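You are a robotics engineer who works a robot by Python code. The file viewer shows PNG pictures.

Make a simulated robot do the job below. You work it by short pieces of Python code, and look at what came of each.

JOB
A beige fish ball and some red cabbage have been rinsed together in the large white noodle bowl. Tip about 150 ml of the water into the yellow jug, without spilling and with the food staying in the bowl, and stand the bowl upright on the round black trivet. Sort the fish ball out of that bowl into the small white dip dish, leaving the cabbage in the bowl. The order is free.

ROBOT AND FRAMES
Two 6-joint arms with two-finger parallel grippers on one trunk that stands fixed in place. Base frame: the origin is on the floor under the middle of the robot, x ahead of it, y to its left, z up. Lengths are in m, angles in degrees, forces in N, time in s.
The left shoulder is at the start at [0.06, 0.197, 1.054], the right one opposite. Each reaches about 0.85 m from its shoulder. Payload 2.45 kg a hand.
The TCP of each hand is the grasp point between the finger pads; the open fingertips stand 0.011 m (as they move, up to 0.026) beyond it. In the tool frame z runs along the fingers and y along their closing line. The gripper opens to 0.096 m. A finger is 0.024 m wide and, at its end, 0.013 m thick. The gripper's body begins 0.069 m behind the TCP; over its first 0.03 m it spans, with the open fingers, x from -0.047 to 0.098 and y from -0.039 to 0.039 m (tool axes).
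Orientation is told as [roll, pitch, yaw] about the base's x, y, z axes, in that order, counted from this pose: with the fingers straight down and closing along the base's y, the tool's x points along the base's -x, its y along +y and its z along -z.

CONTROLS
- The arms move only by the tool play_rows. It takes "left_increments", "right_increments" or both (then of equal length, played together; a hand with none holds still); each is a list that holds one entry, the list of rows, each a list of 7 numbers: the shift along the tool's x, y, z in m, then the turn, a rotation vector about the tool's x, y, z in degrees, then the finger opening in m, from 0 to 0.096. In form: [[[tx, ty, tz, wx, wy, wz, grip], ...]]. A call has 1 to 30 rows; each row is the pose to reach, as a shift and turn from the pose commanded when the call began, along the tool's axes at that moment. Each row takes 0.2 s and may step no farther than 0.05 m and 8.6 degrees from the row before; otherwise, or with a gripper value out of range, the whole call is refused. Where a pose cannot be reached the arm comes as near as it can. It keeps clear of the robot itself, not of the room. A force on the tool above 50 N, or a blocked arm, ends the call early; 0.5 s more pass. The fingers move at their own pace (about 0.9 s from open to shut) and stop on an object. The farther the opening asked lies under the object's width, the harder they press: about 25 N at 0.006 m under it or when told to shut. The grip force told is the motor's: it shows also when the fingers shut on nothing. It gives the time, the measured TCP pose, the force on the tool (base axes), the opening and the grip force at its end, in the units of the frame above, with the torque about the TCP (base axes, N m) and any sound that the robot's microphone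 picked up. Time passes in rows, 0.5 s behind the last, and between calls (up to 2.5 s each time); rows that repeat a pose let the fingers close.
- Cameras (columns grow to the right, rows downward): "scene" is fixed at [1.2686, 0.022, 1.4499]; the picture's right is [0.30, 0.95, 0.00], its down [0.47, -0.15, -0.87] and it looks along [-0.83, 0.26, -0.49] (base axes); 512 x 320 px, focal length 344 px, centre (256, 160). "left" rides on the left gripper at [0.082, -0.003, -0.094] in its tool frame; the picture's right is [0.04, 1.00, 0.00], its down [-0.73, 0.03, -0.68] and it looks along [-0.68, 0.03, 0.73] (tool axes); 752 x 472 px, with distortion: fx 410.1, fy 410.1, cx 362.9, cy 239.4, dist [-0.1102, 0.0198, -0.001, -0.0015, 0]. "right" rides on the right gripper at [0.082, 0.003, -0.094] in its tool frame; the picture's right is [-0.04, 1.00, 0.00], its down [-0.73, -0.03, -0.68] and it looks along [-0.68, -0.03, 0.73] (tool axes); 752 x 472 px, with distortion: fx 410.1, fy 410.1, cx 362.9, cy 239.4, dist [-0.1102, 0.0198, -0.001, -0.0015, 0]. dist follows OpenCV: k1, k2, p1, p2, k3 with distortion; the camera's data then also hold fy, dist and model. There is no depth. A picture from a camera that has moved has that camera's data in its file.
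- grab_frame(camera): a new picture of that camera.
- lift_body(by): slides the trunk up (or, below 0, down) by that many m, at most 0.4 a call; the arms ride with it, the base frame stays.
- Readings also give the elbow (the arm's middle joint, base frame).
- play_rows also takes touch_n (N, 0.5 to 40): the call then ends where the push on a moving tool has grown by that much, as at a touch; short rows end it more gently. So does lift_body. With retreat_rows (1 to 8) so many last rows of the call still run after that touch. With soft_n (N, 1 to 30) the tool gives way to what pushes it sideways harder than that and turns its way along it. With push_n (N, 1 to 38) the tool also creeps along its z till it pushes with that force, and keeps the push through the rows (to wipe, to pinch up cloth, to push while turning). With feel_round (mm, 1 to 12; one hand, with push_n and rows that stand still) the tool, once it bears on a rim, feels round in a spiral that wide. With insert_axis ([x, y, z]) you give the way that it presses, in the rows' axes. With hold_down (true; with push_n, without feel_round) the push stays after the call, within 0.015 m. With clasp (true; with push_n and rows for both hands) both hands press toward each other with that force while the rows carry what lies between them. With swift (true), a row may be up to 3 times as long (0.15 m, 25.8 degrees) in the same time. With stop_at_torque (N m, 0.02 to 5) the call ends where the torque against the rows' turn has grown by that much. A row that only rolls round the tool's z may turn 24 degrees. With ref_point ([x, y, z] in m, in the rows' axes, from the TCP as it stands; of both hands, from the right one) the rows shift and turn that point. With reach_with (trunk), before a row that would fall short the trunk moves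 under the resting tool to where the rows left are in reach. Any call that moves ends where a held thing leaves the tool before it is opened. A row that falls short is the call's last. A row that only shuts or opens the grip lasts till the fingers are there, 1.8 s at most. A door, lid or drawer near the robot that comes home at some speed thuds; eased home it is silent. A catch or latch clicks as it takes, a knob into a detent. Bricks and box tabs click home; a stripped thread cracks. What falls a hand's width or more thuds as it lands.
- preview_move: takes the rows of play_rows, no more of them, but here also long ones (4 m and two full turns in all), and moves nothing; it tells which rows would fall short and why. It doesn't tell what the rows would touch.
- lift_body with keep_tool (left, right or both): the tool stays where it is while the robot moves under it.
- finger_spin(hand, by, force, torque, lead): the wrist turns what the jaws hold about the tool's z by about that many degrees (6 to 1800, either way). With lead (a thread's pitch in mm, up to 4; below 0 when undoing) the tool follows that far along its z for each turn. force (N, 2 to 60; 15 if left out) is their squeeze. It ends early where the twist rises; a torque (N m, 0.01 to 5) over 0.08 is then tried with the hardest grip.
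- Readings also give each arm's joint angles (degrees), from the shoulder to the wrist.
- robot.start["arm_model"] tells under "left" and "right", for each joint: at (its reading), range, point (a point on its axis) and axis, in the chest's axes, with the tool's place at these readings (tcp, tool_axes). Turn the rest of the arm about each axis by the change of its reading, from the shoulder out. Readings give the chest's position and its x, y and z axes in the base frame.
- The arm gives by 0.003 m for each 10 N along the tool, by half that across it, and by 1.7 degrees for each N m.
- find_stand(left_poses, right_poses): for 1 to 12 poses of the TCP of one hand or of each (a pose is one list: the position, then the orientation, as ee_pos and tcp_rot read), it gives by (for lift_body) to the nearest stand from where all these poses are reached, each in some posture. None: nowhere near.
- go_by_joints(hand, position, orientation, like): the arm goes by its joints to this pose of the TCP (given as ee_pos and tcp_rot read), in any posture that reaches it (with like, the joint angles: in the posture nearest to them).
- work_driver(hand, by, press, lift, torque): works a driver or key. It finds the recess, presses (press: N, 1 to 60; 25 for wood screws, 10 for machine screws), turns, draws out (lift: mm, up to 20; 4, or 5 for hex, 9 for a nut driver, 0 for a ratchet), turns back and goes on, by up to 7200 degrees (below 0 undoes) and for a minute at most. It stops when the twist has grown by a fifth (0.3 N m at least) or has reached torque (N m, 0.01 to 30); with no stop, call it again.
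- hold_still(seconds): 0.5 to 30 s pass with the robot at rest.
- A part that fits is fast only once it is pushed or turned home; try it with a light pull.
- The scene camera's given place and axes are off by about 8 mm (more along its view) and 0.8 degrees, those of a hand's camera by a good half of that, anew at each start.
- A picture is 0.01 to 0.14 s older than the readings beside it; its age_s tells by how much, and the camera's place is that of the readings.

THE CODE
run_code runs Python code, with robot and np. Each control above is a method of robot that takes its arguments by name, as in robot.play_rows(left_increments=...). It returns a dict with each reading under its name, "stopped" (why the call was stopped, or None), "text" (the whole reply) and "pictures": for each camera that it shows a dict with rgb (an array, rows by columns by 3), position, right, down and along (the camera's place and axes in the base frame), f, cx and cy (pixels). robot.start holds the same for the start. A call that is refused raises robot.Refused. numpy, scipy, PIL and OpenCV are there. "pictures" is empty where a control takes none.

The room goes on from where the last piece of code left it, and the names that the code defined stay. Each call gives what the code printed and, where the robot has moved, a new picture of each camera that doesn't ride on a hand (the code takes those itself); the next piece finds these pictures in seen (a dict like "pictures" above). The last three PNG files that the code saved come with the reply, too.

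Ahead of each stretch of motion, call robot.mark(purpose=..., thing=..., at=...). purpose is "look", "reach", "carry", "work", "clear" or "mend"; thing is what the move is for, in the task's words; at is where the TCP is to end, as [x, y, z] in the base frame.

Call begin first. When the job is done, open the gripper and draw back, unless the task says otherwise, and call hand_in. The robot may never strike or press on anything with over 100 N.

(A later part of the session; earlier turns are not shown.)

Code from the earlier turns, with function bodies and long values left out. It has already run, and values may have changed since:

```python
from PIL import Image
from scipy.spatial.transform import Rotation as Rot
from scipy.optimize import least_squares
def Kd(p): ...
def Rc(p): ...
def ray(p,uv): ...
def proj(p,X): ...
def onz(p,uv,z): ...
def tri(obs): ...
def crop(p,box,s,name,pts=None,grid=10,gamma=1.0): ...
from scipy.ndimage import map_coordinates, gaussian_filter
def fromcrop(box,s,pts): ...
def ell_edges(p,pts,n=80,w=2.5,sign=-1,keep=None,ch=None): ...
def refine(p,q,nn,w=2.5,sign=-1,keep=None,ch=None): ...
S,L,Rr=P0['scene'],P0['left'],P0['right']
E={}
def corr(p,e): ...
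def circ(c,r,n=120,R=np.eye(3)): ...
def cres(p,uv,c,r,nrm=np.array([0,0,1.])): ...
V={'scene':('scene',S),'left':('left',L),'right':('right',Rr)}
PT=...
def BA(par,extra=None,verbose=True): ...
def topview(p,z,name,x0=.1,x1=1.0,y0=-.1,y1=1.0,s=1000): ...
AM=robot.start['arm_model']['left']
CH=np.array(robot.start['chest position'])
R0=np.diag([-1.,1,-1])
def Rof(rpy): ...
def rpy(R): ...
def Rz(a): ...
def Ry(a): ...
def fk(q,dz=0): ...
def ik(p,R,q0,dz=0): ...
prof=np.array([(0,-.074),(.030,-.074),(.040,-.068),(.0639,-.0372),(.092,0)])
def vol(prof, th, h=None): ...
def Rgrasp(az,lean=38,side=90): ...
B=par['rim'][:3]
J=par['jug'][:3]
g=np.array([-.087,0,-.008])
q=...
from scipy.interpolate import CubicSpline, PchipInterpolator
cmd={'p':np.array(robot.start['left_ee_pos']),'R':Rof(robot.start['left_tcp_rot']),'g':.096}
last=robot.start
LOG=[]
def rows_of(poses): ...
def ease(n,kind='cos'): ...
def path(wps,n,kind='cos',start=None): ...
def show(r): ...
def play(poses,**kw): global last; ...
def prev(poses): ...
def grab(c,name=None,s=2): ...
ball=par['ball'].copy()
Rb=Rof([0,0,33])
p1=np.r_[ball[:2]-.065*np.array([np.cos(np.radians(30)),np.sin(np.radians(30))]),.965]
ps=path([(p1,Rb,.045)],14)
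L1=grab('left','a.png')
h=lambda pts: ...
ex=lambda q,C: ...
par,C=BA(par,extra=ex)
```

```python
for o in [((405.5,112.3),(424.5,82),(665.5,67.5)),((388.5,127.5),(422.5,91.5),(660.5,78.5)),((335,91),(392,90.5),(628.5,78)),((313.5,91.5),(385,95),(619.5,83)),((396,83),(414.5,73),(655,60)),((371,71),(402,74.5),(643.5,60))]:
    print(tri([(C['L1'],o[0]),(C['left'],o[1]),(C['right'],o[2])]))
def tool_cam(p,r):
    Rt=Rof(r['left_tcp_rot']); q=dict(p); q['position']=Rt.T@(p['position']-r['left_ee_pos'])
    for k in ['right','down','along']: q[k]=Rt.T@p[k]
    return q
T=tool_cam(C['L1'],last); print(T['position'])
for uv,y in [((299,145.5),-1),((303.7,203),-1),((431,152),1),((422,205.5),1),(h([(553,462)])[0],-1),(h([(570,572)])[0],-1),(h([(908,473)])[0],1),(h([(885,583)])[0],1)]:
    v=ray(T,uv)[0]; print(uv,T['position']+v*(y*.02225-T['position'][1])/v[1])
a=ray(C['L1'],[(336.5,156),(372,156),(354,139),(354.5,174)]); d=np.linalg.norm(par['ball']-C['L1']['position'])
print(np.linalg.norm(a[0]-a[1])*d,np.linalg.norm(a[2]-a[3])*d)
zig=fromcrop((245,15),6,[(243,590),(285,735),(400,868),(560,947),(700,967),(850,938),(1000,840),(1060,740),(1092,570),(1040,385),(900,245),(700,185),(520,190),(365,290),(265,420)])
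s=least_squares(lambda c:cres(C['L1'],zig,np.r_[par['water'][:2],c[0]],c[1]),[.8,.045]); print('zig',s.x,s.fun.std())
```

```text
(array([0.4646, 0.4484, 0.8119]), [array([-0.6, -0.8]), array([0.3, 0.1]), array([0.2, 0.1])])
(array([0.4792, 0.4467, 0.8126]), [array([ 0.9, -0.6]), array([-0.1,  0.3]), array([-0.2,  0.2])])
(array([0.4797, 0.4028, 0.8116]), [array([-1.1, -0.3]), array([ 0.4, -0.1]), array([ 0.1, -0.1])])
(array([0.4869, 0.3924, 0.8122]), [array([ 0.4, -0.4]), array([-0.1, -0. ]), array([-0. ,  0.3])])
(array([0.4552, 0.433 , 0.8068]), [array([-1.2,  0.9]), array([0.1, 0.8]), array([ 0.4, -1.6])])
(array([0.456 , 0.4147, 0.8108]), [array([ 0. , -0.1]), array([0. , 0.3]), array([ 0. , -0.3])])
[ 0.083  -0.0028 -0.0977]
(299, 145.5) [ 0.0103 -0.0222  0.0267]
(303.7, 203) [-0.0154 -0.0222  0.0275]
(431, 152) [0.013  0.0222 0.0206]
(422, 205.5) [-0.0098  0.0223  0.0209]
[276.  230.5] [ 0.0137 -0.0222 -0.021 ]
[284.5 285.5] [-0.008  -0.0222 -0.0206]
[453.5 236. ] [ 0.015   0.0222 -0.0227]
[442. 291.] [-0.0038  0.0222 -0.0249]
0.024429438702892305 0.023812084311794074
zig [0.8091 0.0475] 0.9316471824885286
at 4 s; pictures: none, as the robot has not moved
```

```python
ball=par['ball'].copy(); u=np.array([np.cos(np.radians(33)),np.sin(np.radians(33)),0])
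pg=np.r_[ball[:2],.8385]+.001*u
ps=path([(pg+[0,0,.06]-.008*u,Rb,.042),(pg+[0,0,.03],Rb,.042)],8)
play(ps)
L2=grab('left','a.png'); c2=corr(L2,par['left']); print(proj(c2,ball))
```

```text
t 6.2 stop None | [0.5095, 0.4365, 0.8684] [0.1, 0.1, 33.2] F [0.1, 0.3, -0.1] M [-0.03, 0.0, 0.04] open 0.0411 0.0 q [25.5, 38.7, 0.0, 83.4, -23.2, 51.6, 21.2]
  > left joints allow a turn about the tool's z of: [190.0, -150.0]
  err [ 0.0002 -0.0025 -0.0001] [0.03 0.14 0.2 ]
[[364.6061 141.2247]]
at 6 s; pictures: scene, a.png
```

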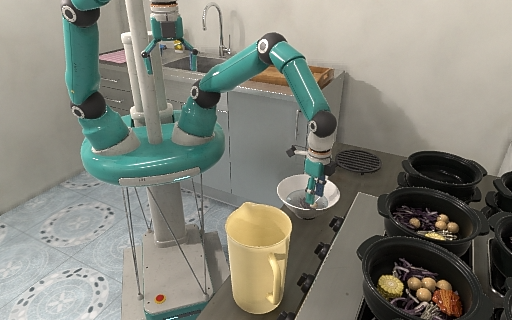

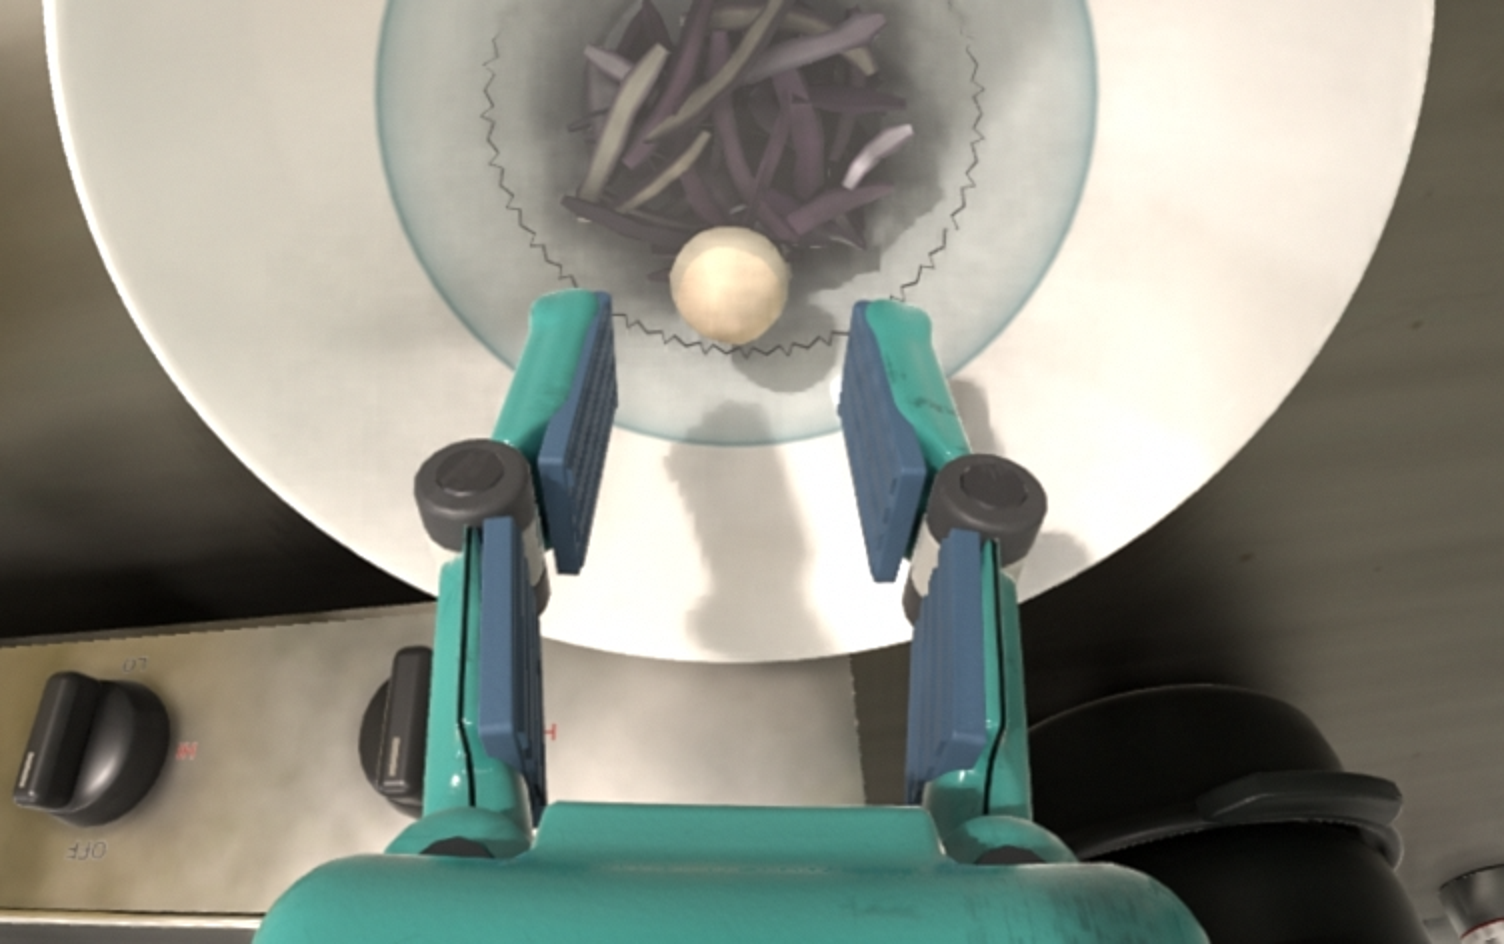

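```python
ps=path([(pg,Rb,.042)],6)+[(pg,Rb,.0205)]
play(ps)
L3=grab('left','a.png')
```

```text
t 8.4 stop None | [0.5109, 0.4393, 0.8393] [-0.1, 0.3, 33.2] F [-0.2, -0.1, -0.1] M [-0.01, 0.01, 0.0] open 0.0201 0.1 q [26.5, 41.8, 0.0, 83.2, -24.0, 48.6, 21.7]
  > left joints allow a turn about the tool's z of: [190.0, -150.0]
  err [0.0016 0.0003 0.0008] [-0.25  0.2   0.2 ]
at 9 s; pictures: scene, a.png
```

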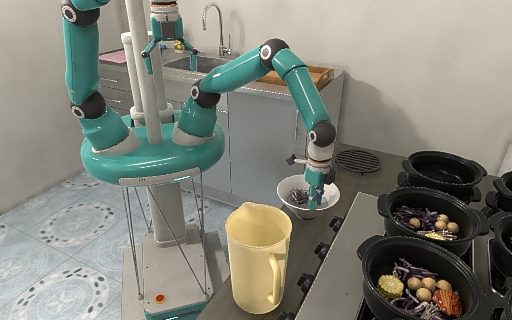

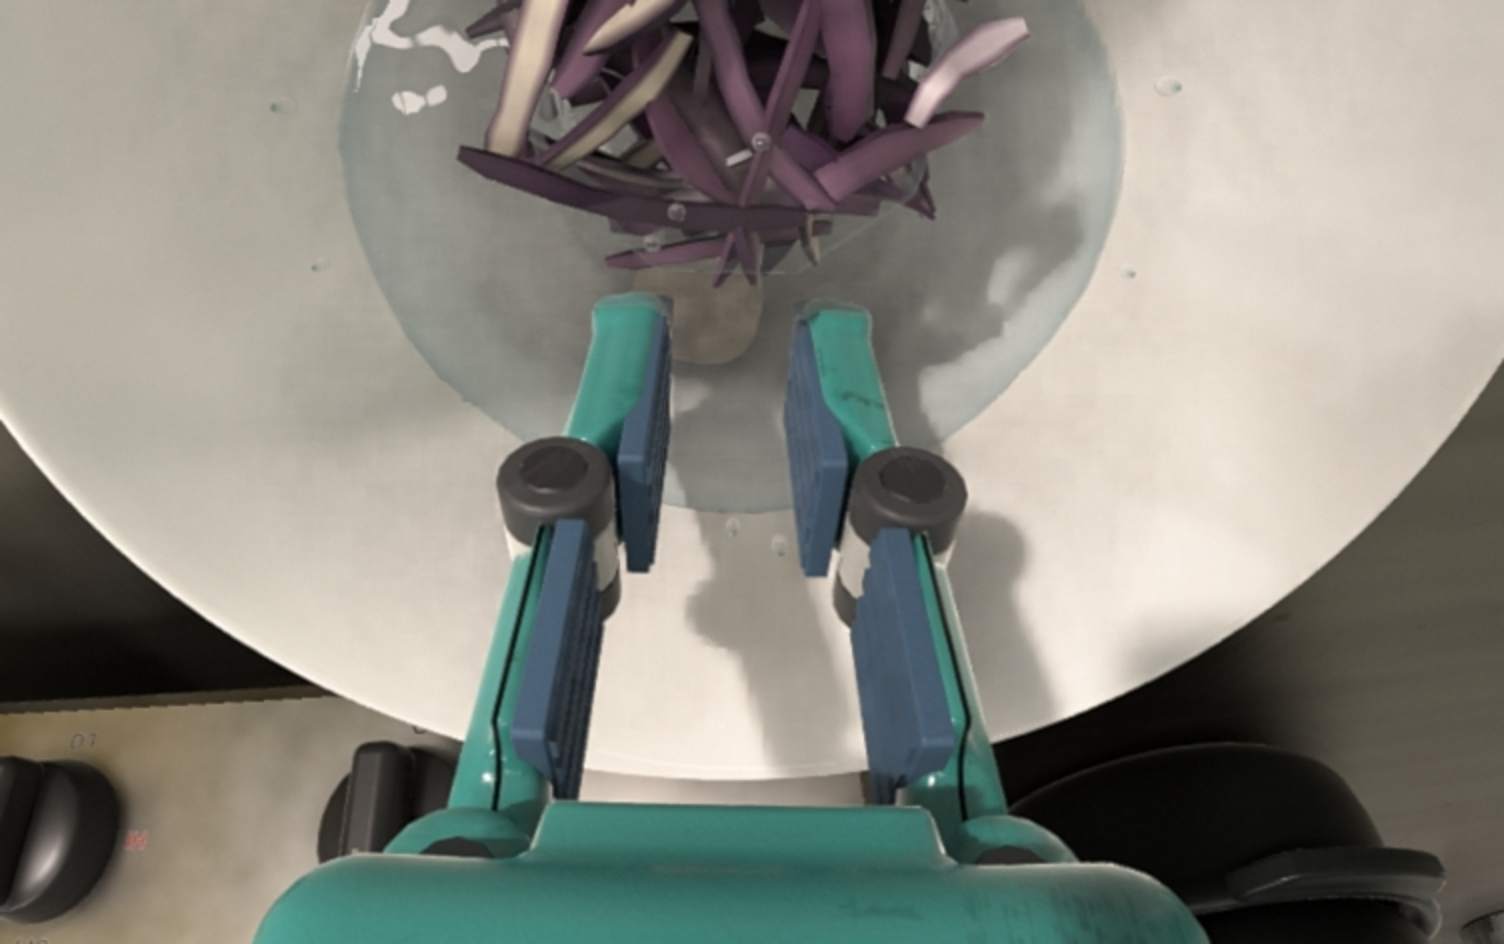

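```python
L3=grab('left'); R3=grab('right'); S3=grab('scene')
crop(L3,(240,60,500,260),5,'a.png',gamma=.7)
crop(R3,(572,5,752,180),6,'b.png',gamma=.8)
crop(S3,(270,165,345,228),16,'c.png',gamma=.7,grid=5)
c3=corr(L3,par['left'])
w=h([(339,140),(360,240),(410,335),(470,405),(700,508),(770,512),(950,440),(1050,340),(1110,230),(1124,140),(1100,40)])
s=least_squares(lambda c:cres(c3,w,np.r_[par['water'][:2],c[0]],c[1]),[.82,.06]); print('water',s.x,s.fun.std())
```

```text
water [0.8283 0.0553] 3.574218566118402
at 10 s; pictures: a.png, b.png, c.png
```

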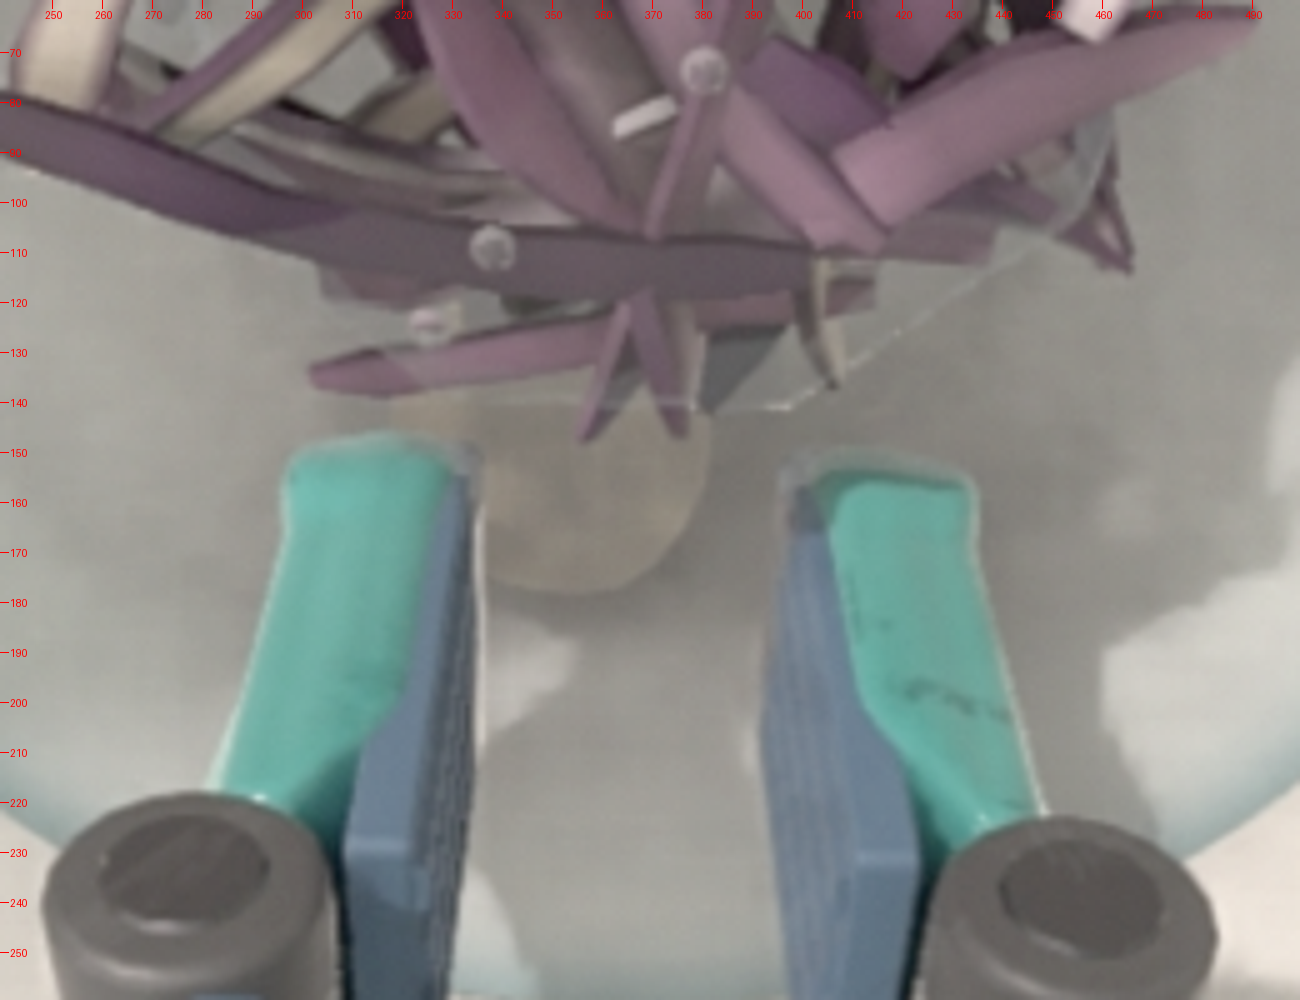

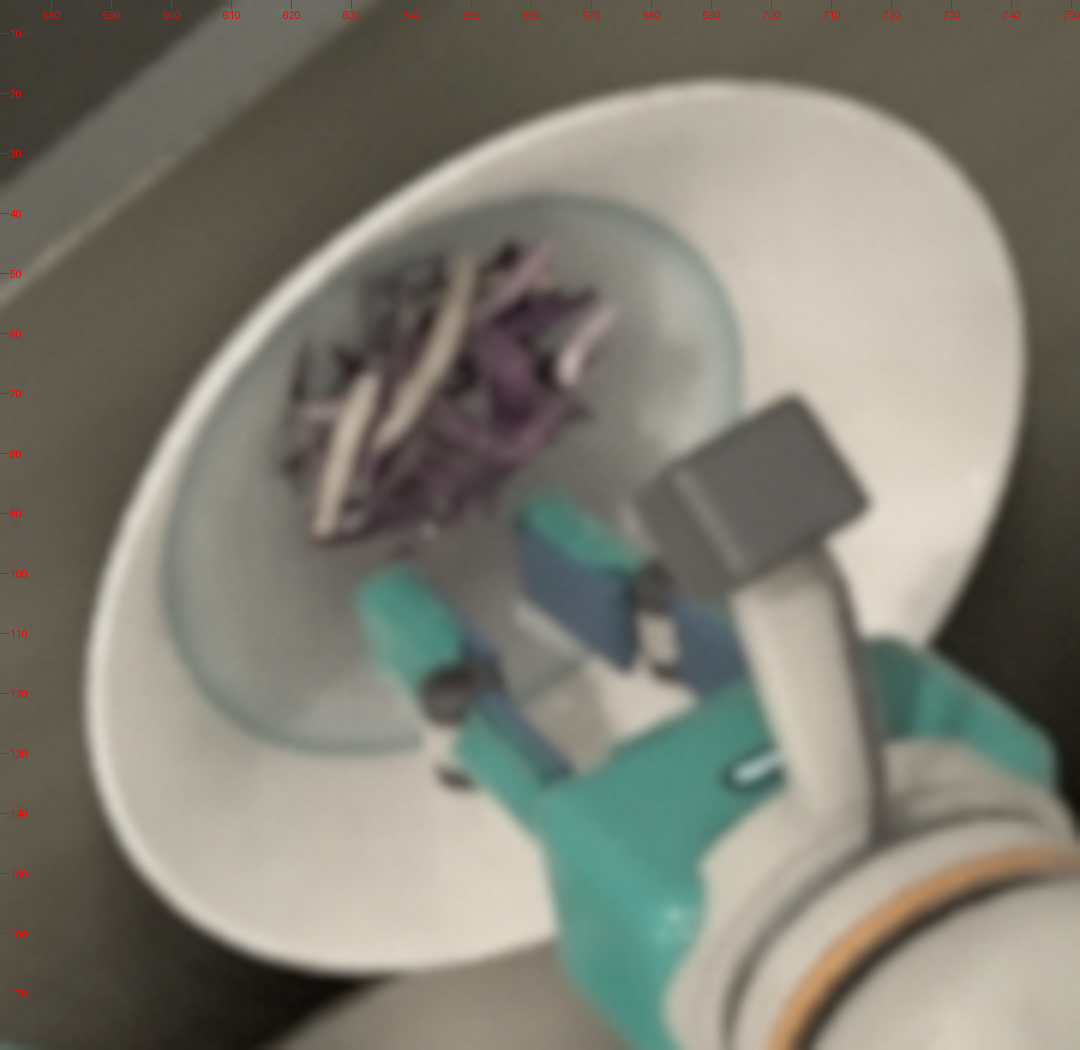

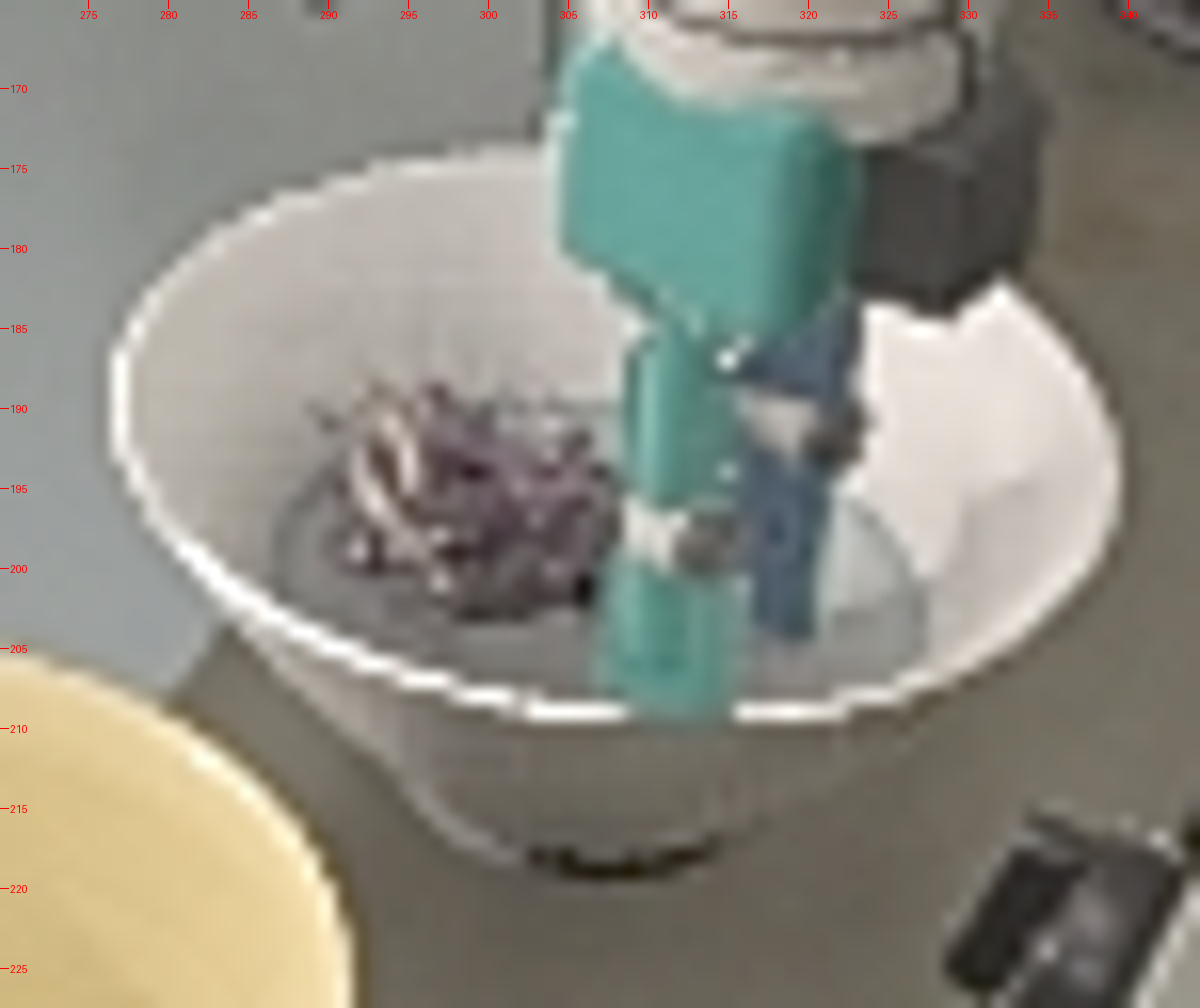

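```python
L4=grab('left'); R4=grab('right'); c4=corr(L4,par['left'])
def chroma(p,g=8,sg=1):
    a=gaussian_filter(p['rgb'].astype(float),(sg,sg,0)); d=(a[...,0]-a[...,2])/(a.sum(2)/3+5)*128
    q=dict(p); q['rgb']=np.repeat(np.clip(d*g-40,0,255).astype(np.uint8)[...,None],3,2); return q
crop(chroma(L4),(290,100,420,210),8,'a.png'); crop(chroma(R4),(600,50,700,130),10,'b.png')
def sphere(c,uv,r=None,X=None):
    v=ray(c,uv); n=np.linalg.lstsq(v,np.ones(len(v)),rcond=None)[0]; ca=1/np.linalg.norm(n); n*=ca; sa=np.sqrt(1-ca*ca)
    return c['position']+n*r/sa
print('L2',sphere(c2,h([(670,285),(730,226),(790,285),(732,345),(688,243),(773,243),(774,325),(687,326)]),.012))
print('L3',sphere(c3,fromcrop((240,60),5,[(390,420),(712,440),(698,505),(660,560),(575,594),(495,578),(700,365)]),.012))
zig2=h([(487,110),(497,190),(535,250),(575,287),(650,333),(740,352),(830,336),(900,295),(945,240),(975,170),(980,90),(965,30),(497,35)])
s=least_squares(lambda c:np.r_[cres(C['L1'],zig,c[:3],c[3]),cres(c2,zig2,c[:3],c[3])],[.487,.425,.8,.045]); print('zig',s.x,s.fun.std())
pts=np.concatenate([proj(C['scene'],circ(np.r_[par['rim'][:2],z],r,60)) for r,z in [(.068,.8237),(.052,.803),(.04,.787),(.038,.776)]])
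crop(S,(270,165,345,228),16,'c.png',gamma=.7,grid=5,pts=pts)
print(np.abs(L4['rgb'].astype(int)-L3['rgb']).mean())
```

```text
L2 [0.5093 0.4391 0.818 ]
L3 [0.5101 0.433  0.8041]
zig [0.4896 0.4263 0.8047 0.0485] 1.3030091064907015
1.4524957927635533
at 10 s; pictures: a.png, b.png, c.png
```

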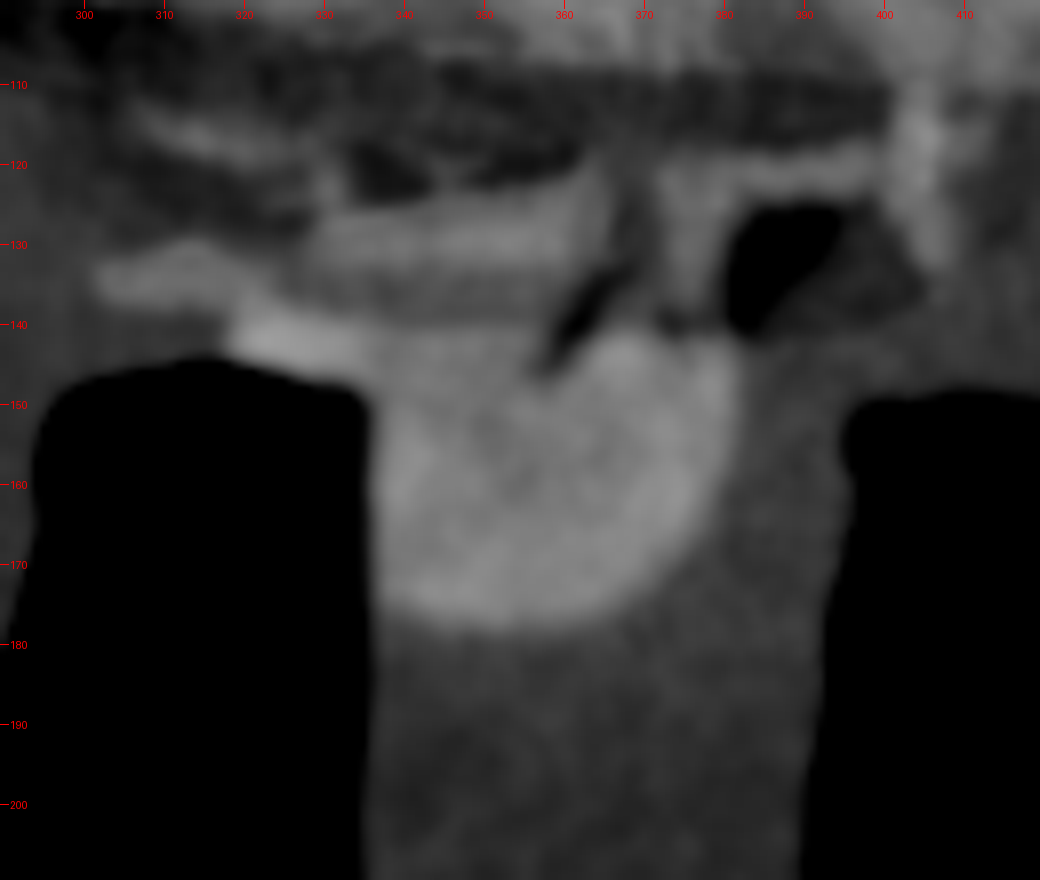

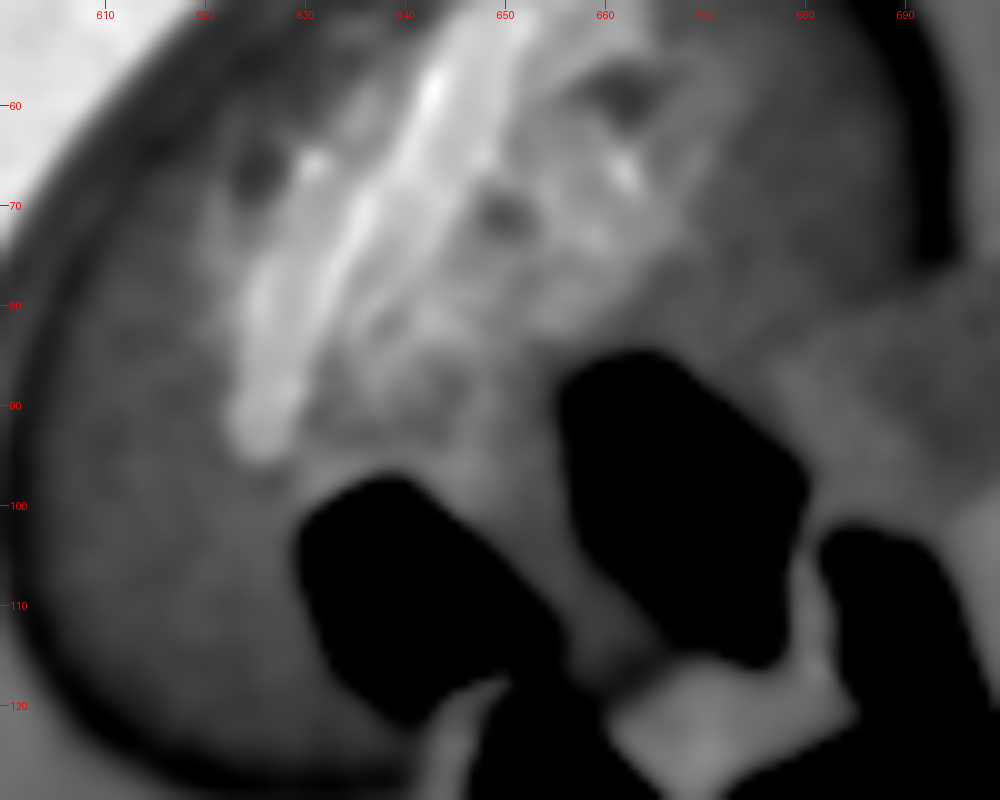

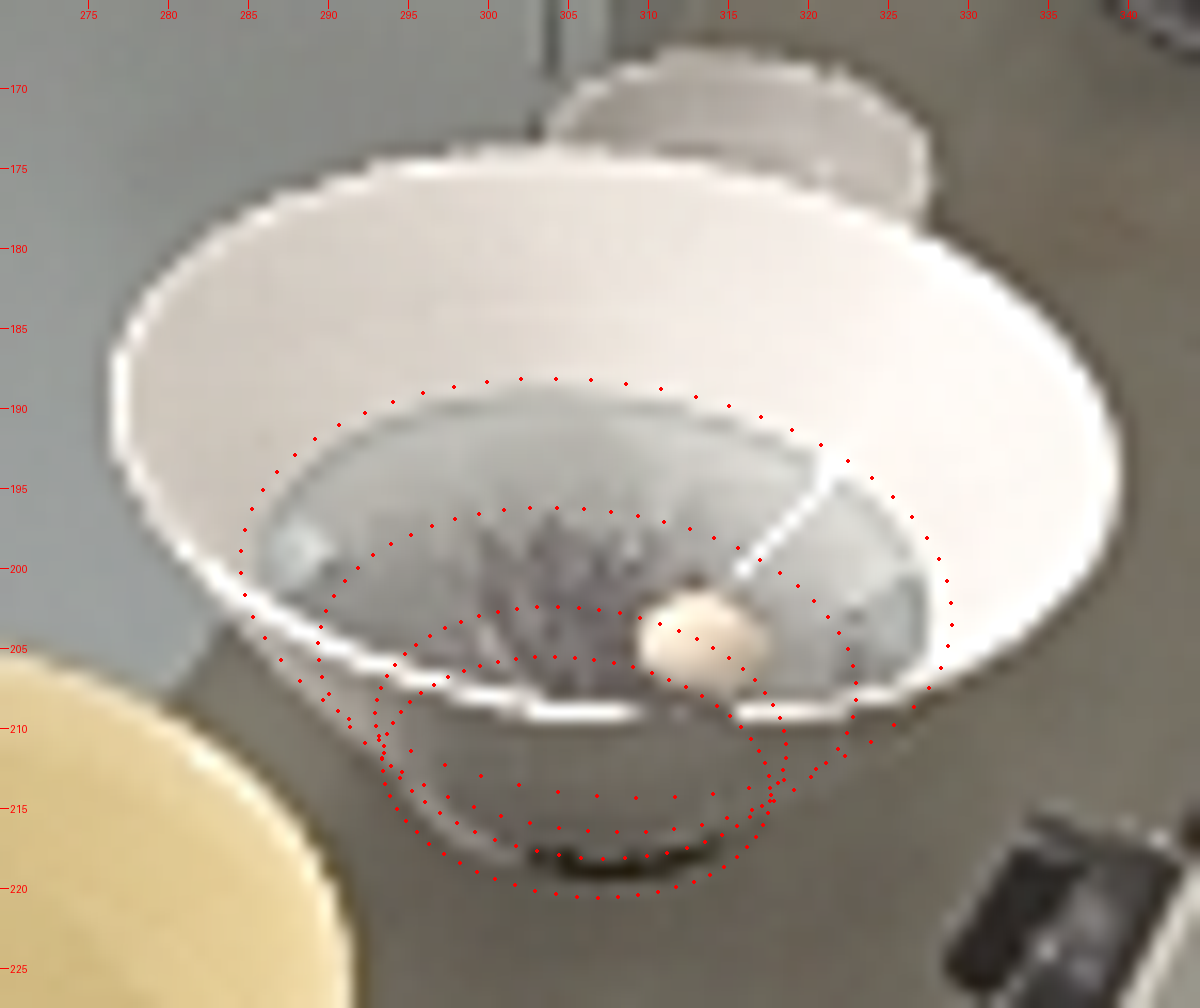

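```python
Rb=Rof([0,0,20]); u=np.array([np.cos(np.radians(20)),np.sin(np.radians(20)),0])
pg=np.array([.5102,.4332,.8415])-.006*u
robot.mark(purpose='mend',thing='fish ball',at=[float(pg[0]),float(pg[1]),.824])
play(path([(pg,Rb,.034)],5))
L5=grab('left'); c5=corr(L5,par['left']); R5=grab('right')
crop(L5,(220,0,520,260),4,'a.png',gamma=.7); crop(chroma(L5),(290,80,440,210),8,'b.png'); crop(R5,(572,5,752,180),6,'c.png',gamma=.8)
```

```text
t 11.6 stop None | [0.5053, 0.4314, 0.8421] [0.0, -0.3, 20.0] F [0.0, 0.4, -0.6] M [0.01, 0.0, 0.0] open 0.0329 0.1 q [25.9, 40.1, 0.0, 86.7, -25.1, 46.7, 10.4]
  > left joints allow a turn about the tool's z of: [180.0, -160.0]
  err [0.0007 0.0003 0.0006] [ 0.1  -0.28 -0.  ]
at 12 s; pictures: scene, a.png, b.png, c.png
```

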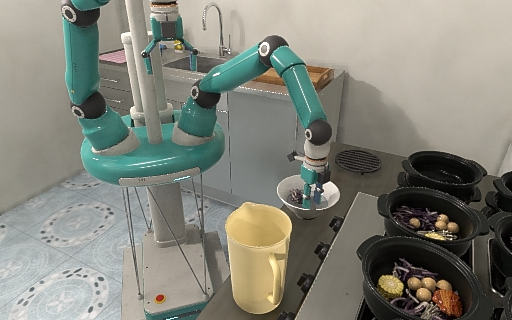

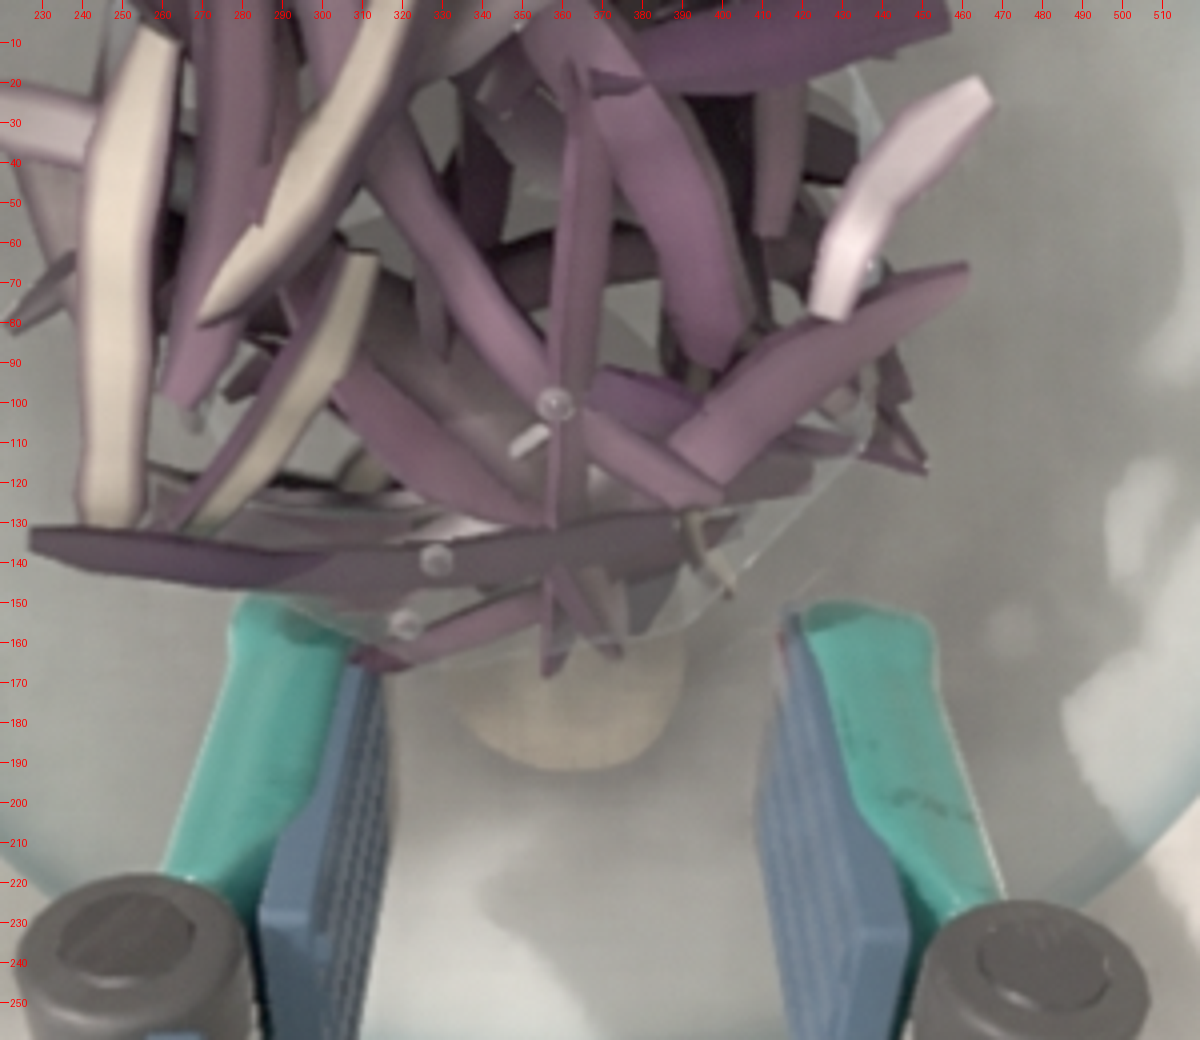

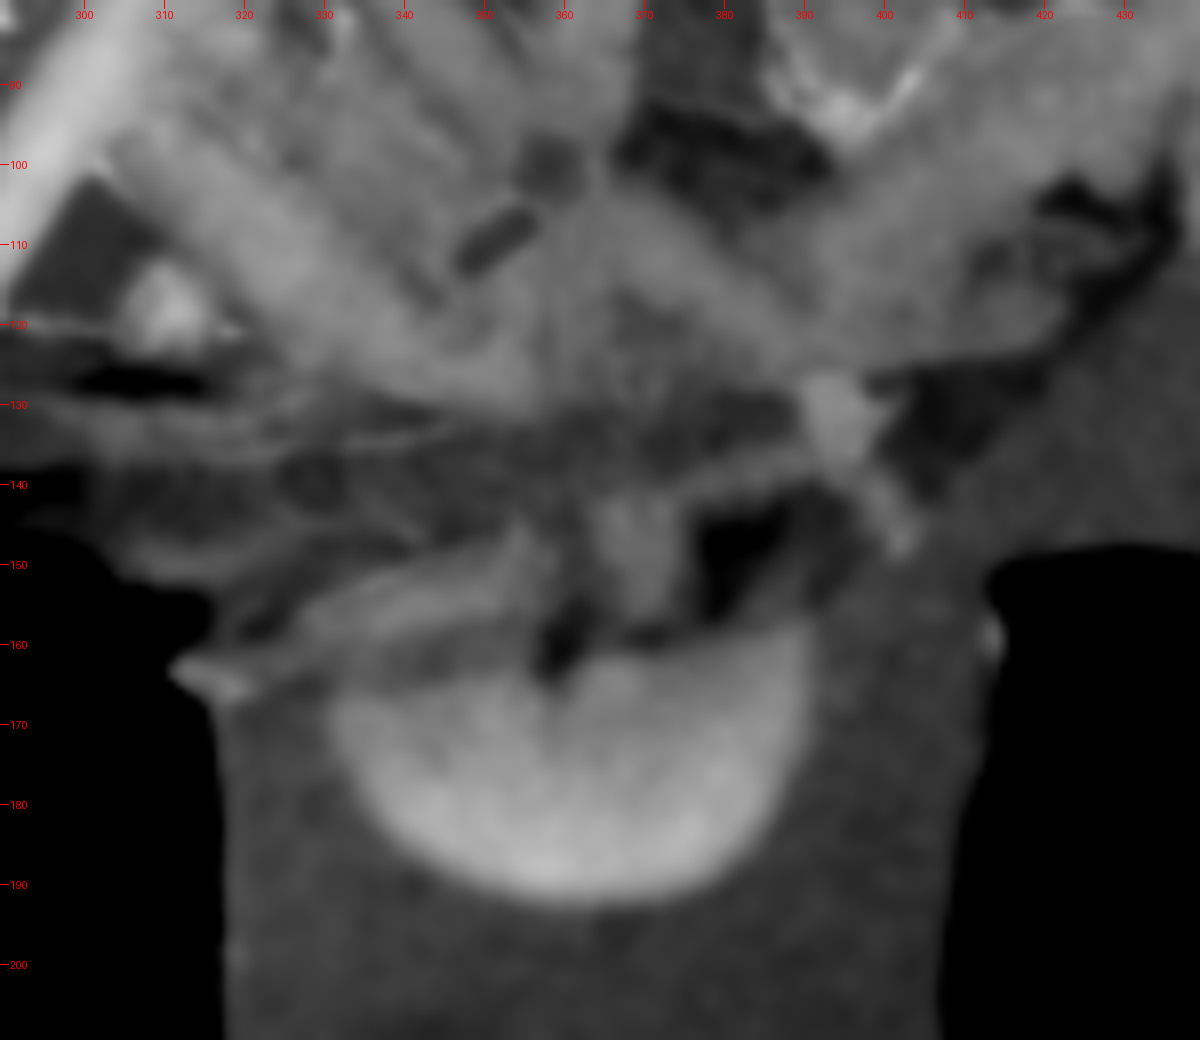

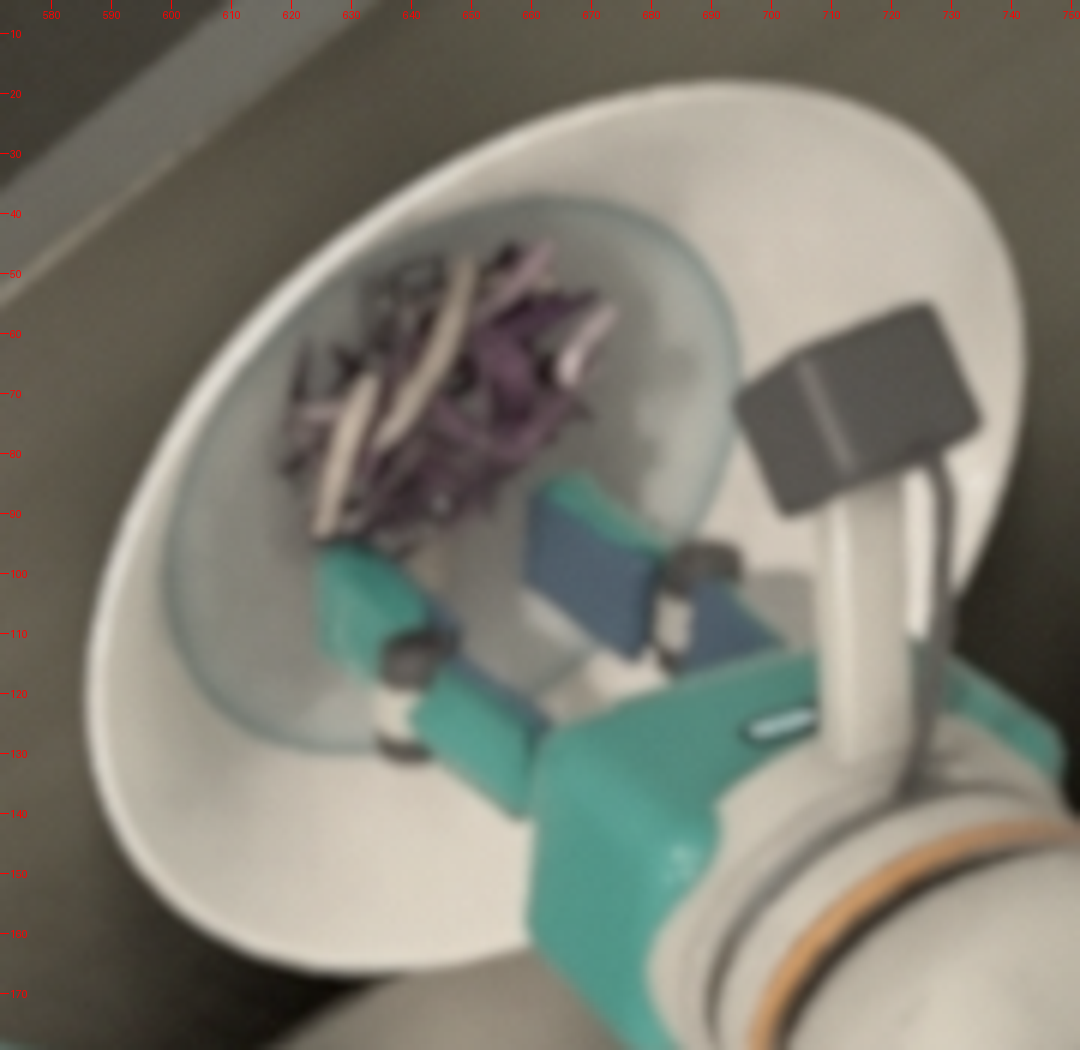

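```python
e5=fromcrop((290,80),8,[(328,715),(350,790),(410,862),(490,898),(580,909),(680,895),(755,840),(803,740),(812,650)])
e3=fromcrop((290,100),8,[(222,345),(738,380),(720,480),(670,560),(590,612),(500,627),(400,612)])
b5=sphere(c5,e5,.012); b3=sphere(c4,e3,.012); print(b5,b3)
cr=corr(R5,par['right']); print(proj(cr,[b5,b3]))
print('tool', Rof(last['left_tcp_rot']).T@(b5-last['left_ee_pos']))
crop(chroma(R5,sg=.7),(610,70,680,125),14,'a.png',pts=np.r_[proj(cr,[b5]),proj(cr,circ(b5,.012,40,np.linalg.svd(ray(cr,proj(cr,b5)))[2][[1,2,0]].T))])
for o in [((465,22),(673.5,55.5)),((427,79),(665.5,68)),((259,8),(632.5,66.5)),((246,131),(625,93.5))]:
    print(tri([(c5,o[0]),(cr,o[1])]))
```

```text
[0.5101 0.4319 0.8039] [0.5097 0.4326 0.8049]
[[638.4238  98.2936]
 [639.3992  98.2934]]
tool [-0.0045 -0.0012  0.0382]
(array([0.4424, 0.4328, 0.8365]), [array([ 5. , -4.9]), array([-0.9,  1.2])])
(array([0.4589, 0.431 , 0.8345]), [array([ 3.2, -6.1]), array([-0.4,  1.4])])
(array([0.4578, 0.3863, 0.8358]), [array([ 2.4, -7.1]), array([-0.3,  1.4])])
(array([0.4918, 0.3899, 0.8353]), [array([ 0.3, -4.5]), array([0.2, 1. ])])
at 12 s; pictures: a.png
```

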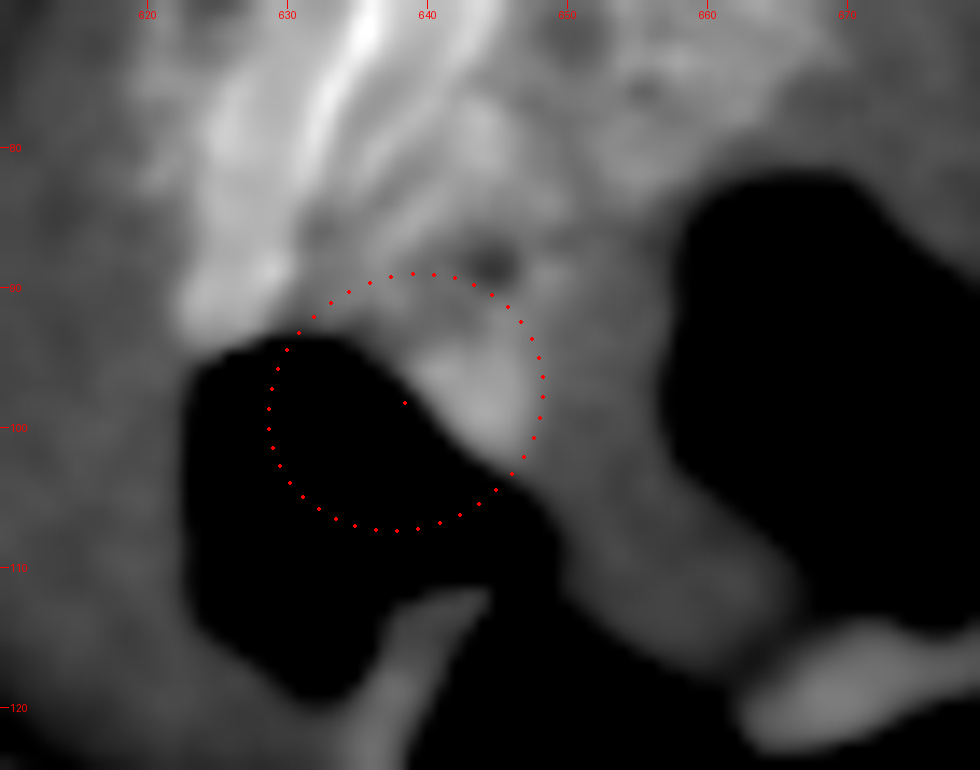

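```python
pg2=cmd['p']+Rb@[0,-.001,.019]
play(path([(pg2,Rb,.034)],7),touch_n=2.0)
L6=grab('left'); c6=corr(L6,par['left'])
crop(L6,(220,40,520,300),4,'a.png',gamma=.7)
```

```text
t 13.3 stop None | [0.5056, 0.4292, 0.8226] [0.0, -0.1, 20.2] F [-0.5, -0.2, 0.9] M [-0.02, 0.02, 0.02] open 0.0329 0.1 q [26.4, 42.2, 0.0, 86.8, -26.0, 44.5, 11.3]
  > left joints allow a turn about the tool's z of: [180.0, -160.0]
  err [ 0.0007 -0.001   0.0001] [ 0.03 -0.09  0.2 ]
at 13 s; pictures: scene, a.png
```

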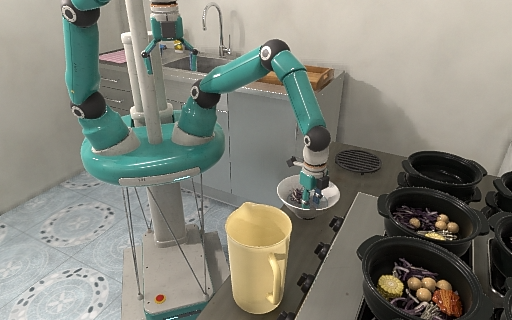

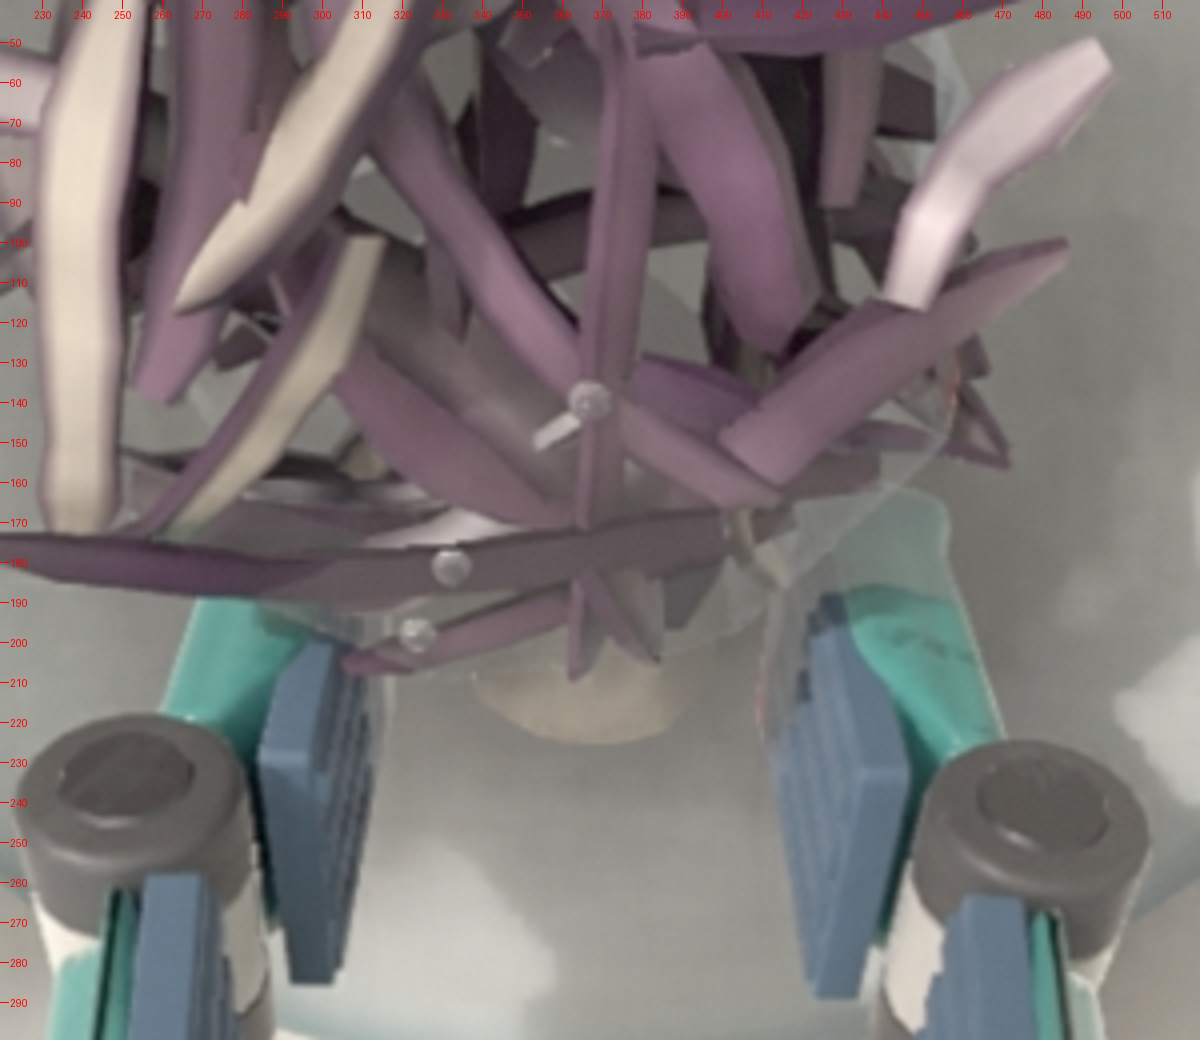

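```python
play([(cmd['p'],Rb,.0195)])
L7=grab('left'); R7=grab('right')
crop(L7,(220,40,520,300),4,'a.png',gamma=.7); crop(R7,(572,5,752,180),6,'c.png',gamma=.8)
```

```text
t 15.1 stop None | [0.5055, 0.4294, 0.8249] [0.0, 0.1, 20.2] F [0.8, -0.2, 3.0] M [0.01, -0.01, -0.02] open 0.0187 5.4 q [26.3, 42.3, 0.0, 86.4, -25.7, 45.1, 11.2]
  > left joints allow a turn about the tool's z of: [180.0, -160.0]
  err [ 0.0006 -0.0008  0.0024] [-0.03  0.09  0.2 ]
at 15 s; pictures: scene, a.png, c.png
```

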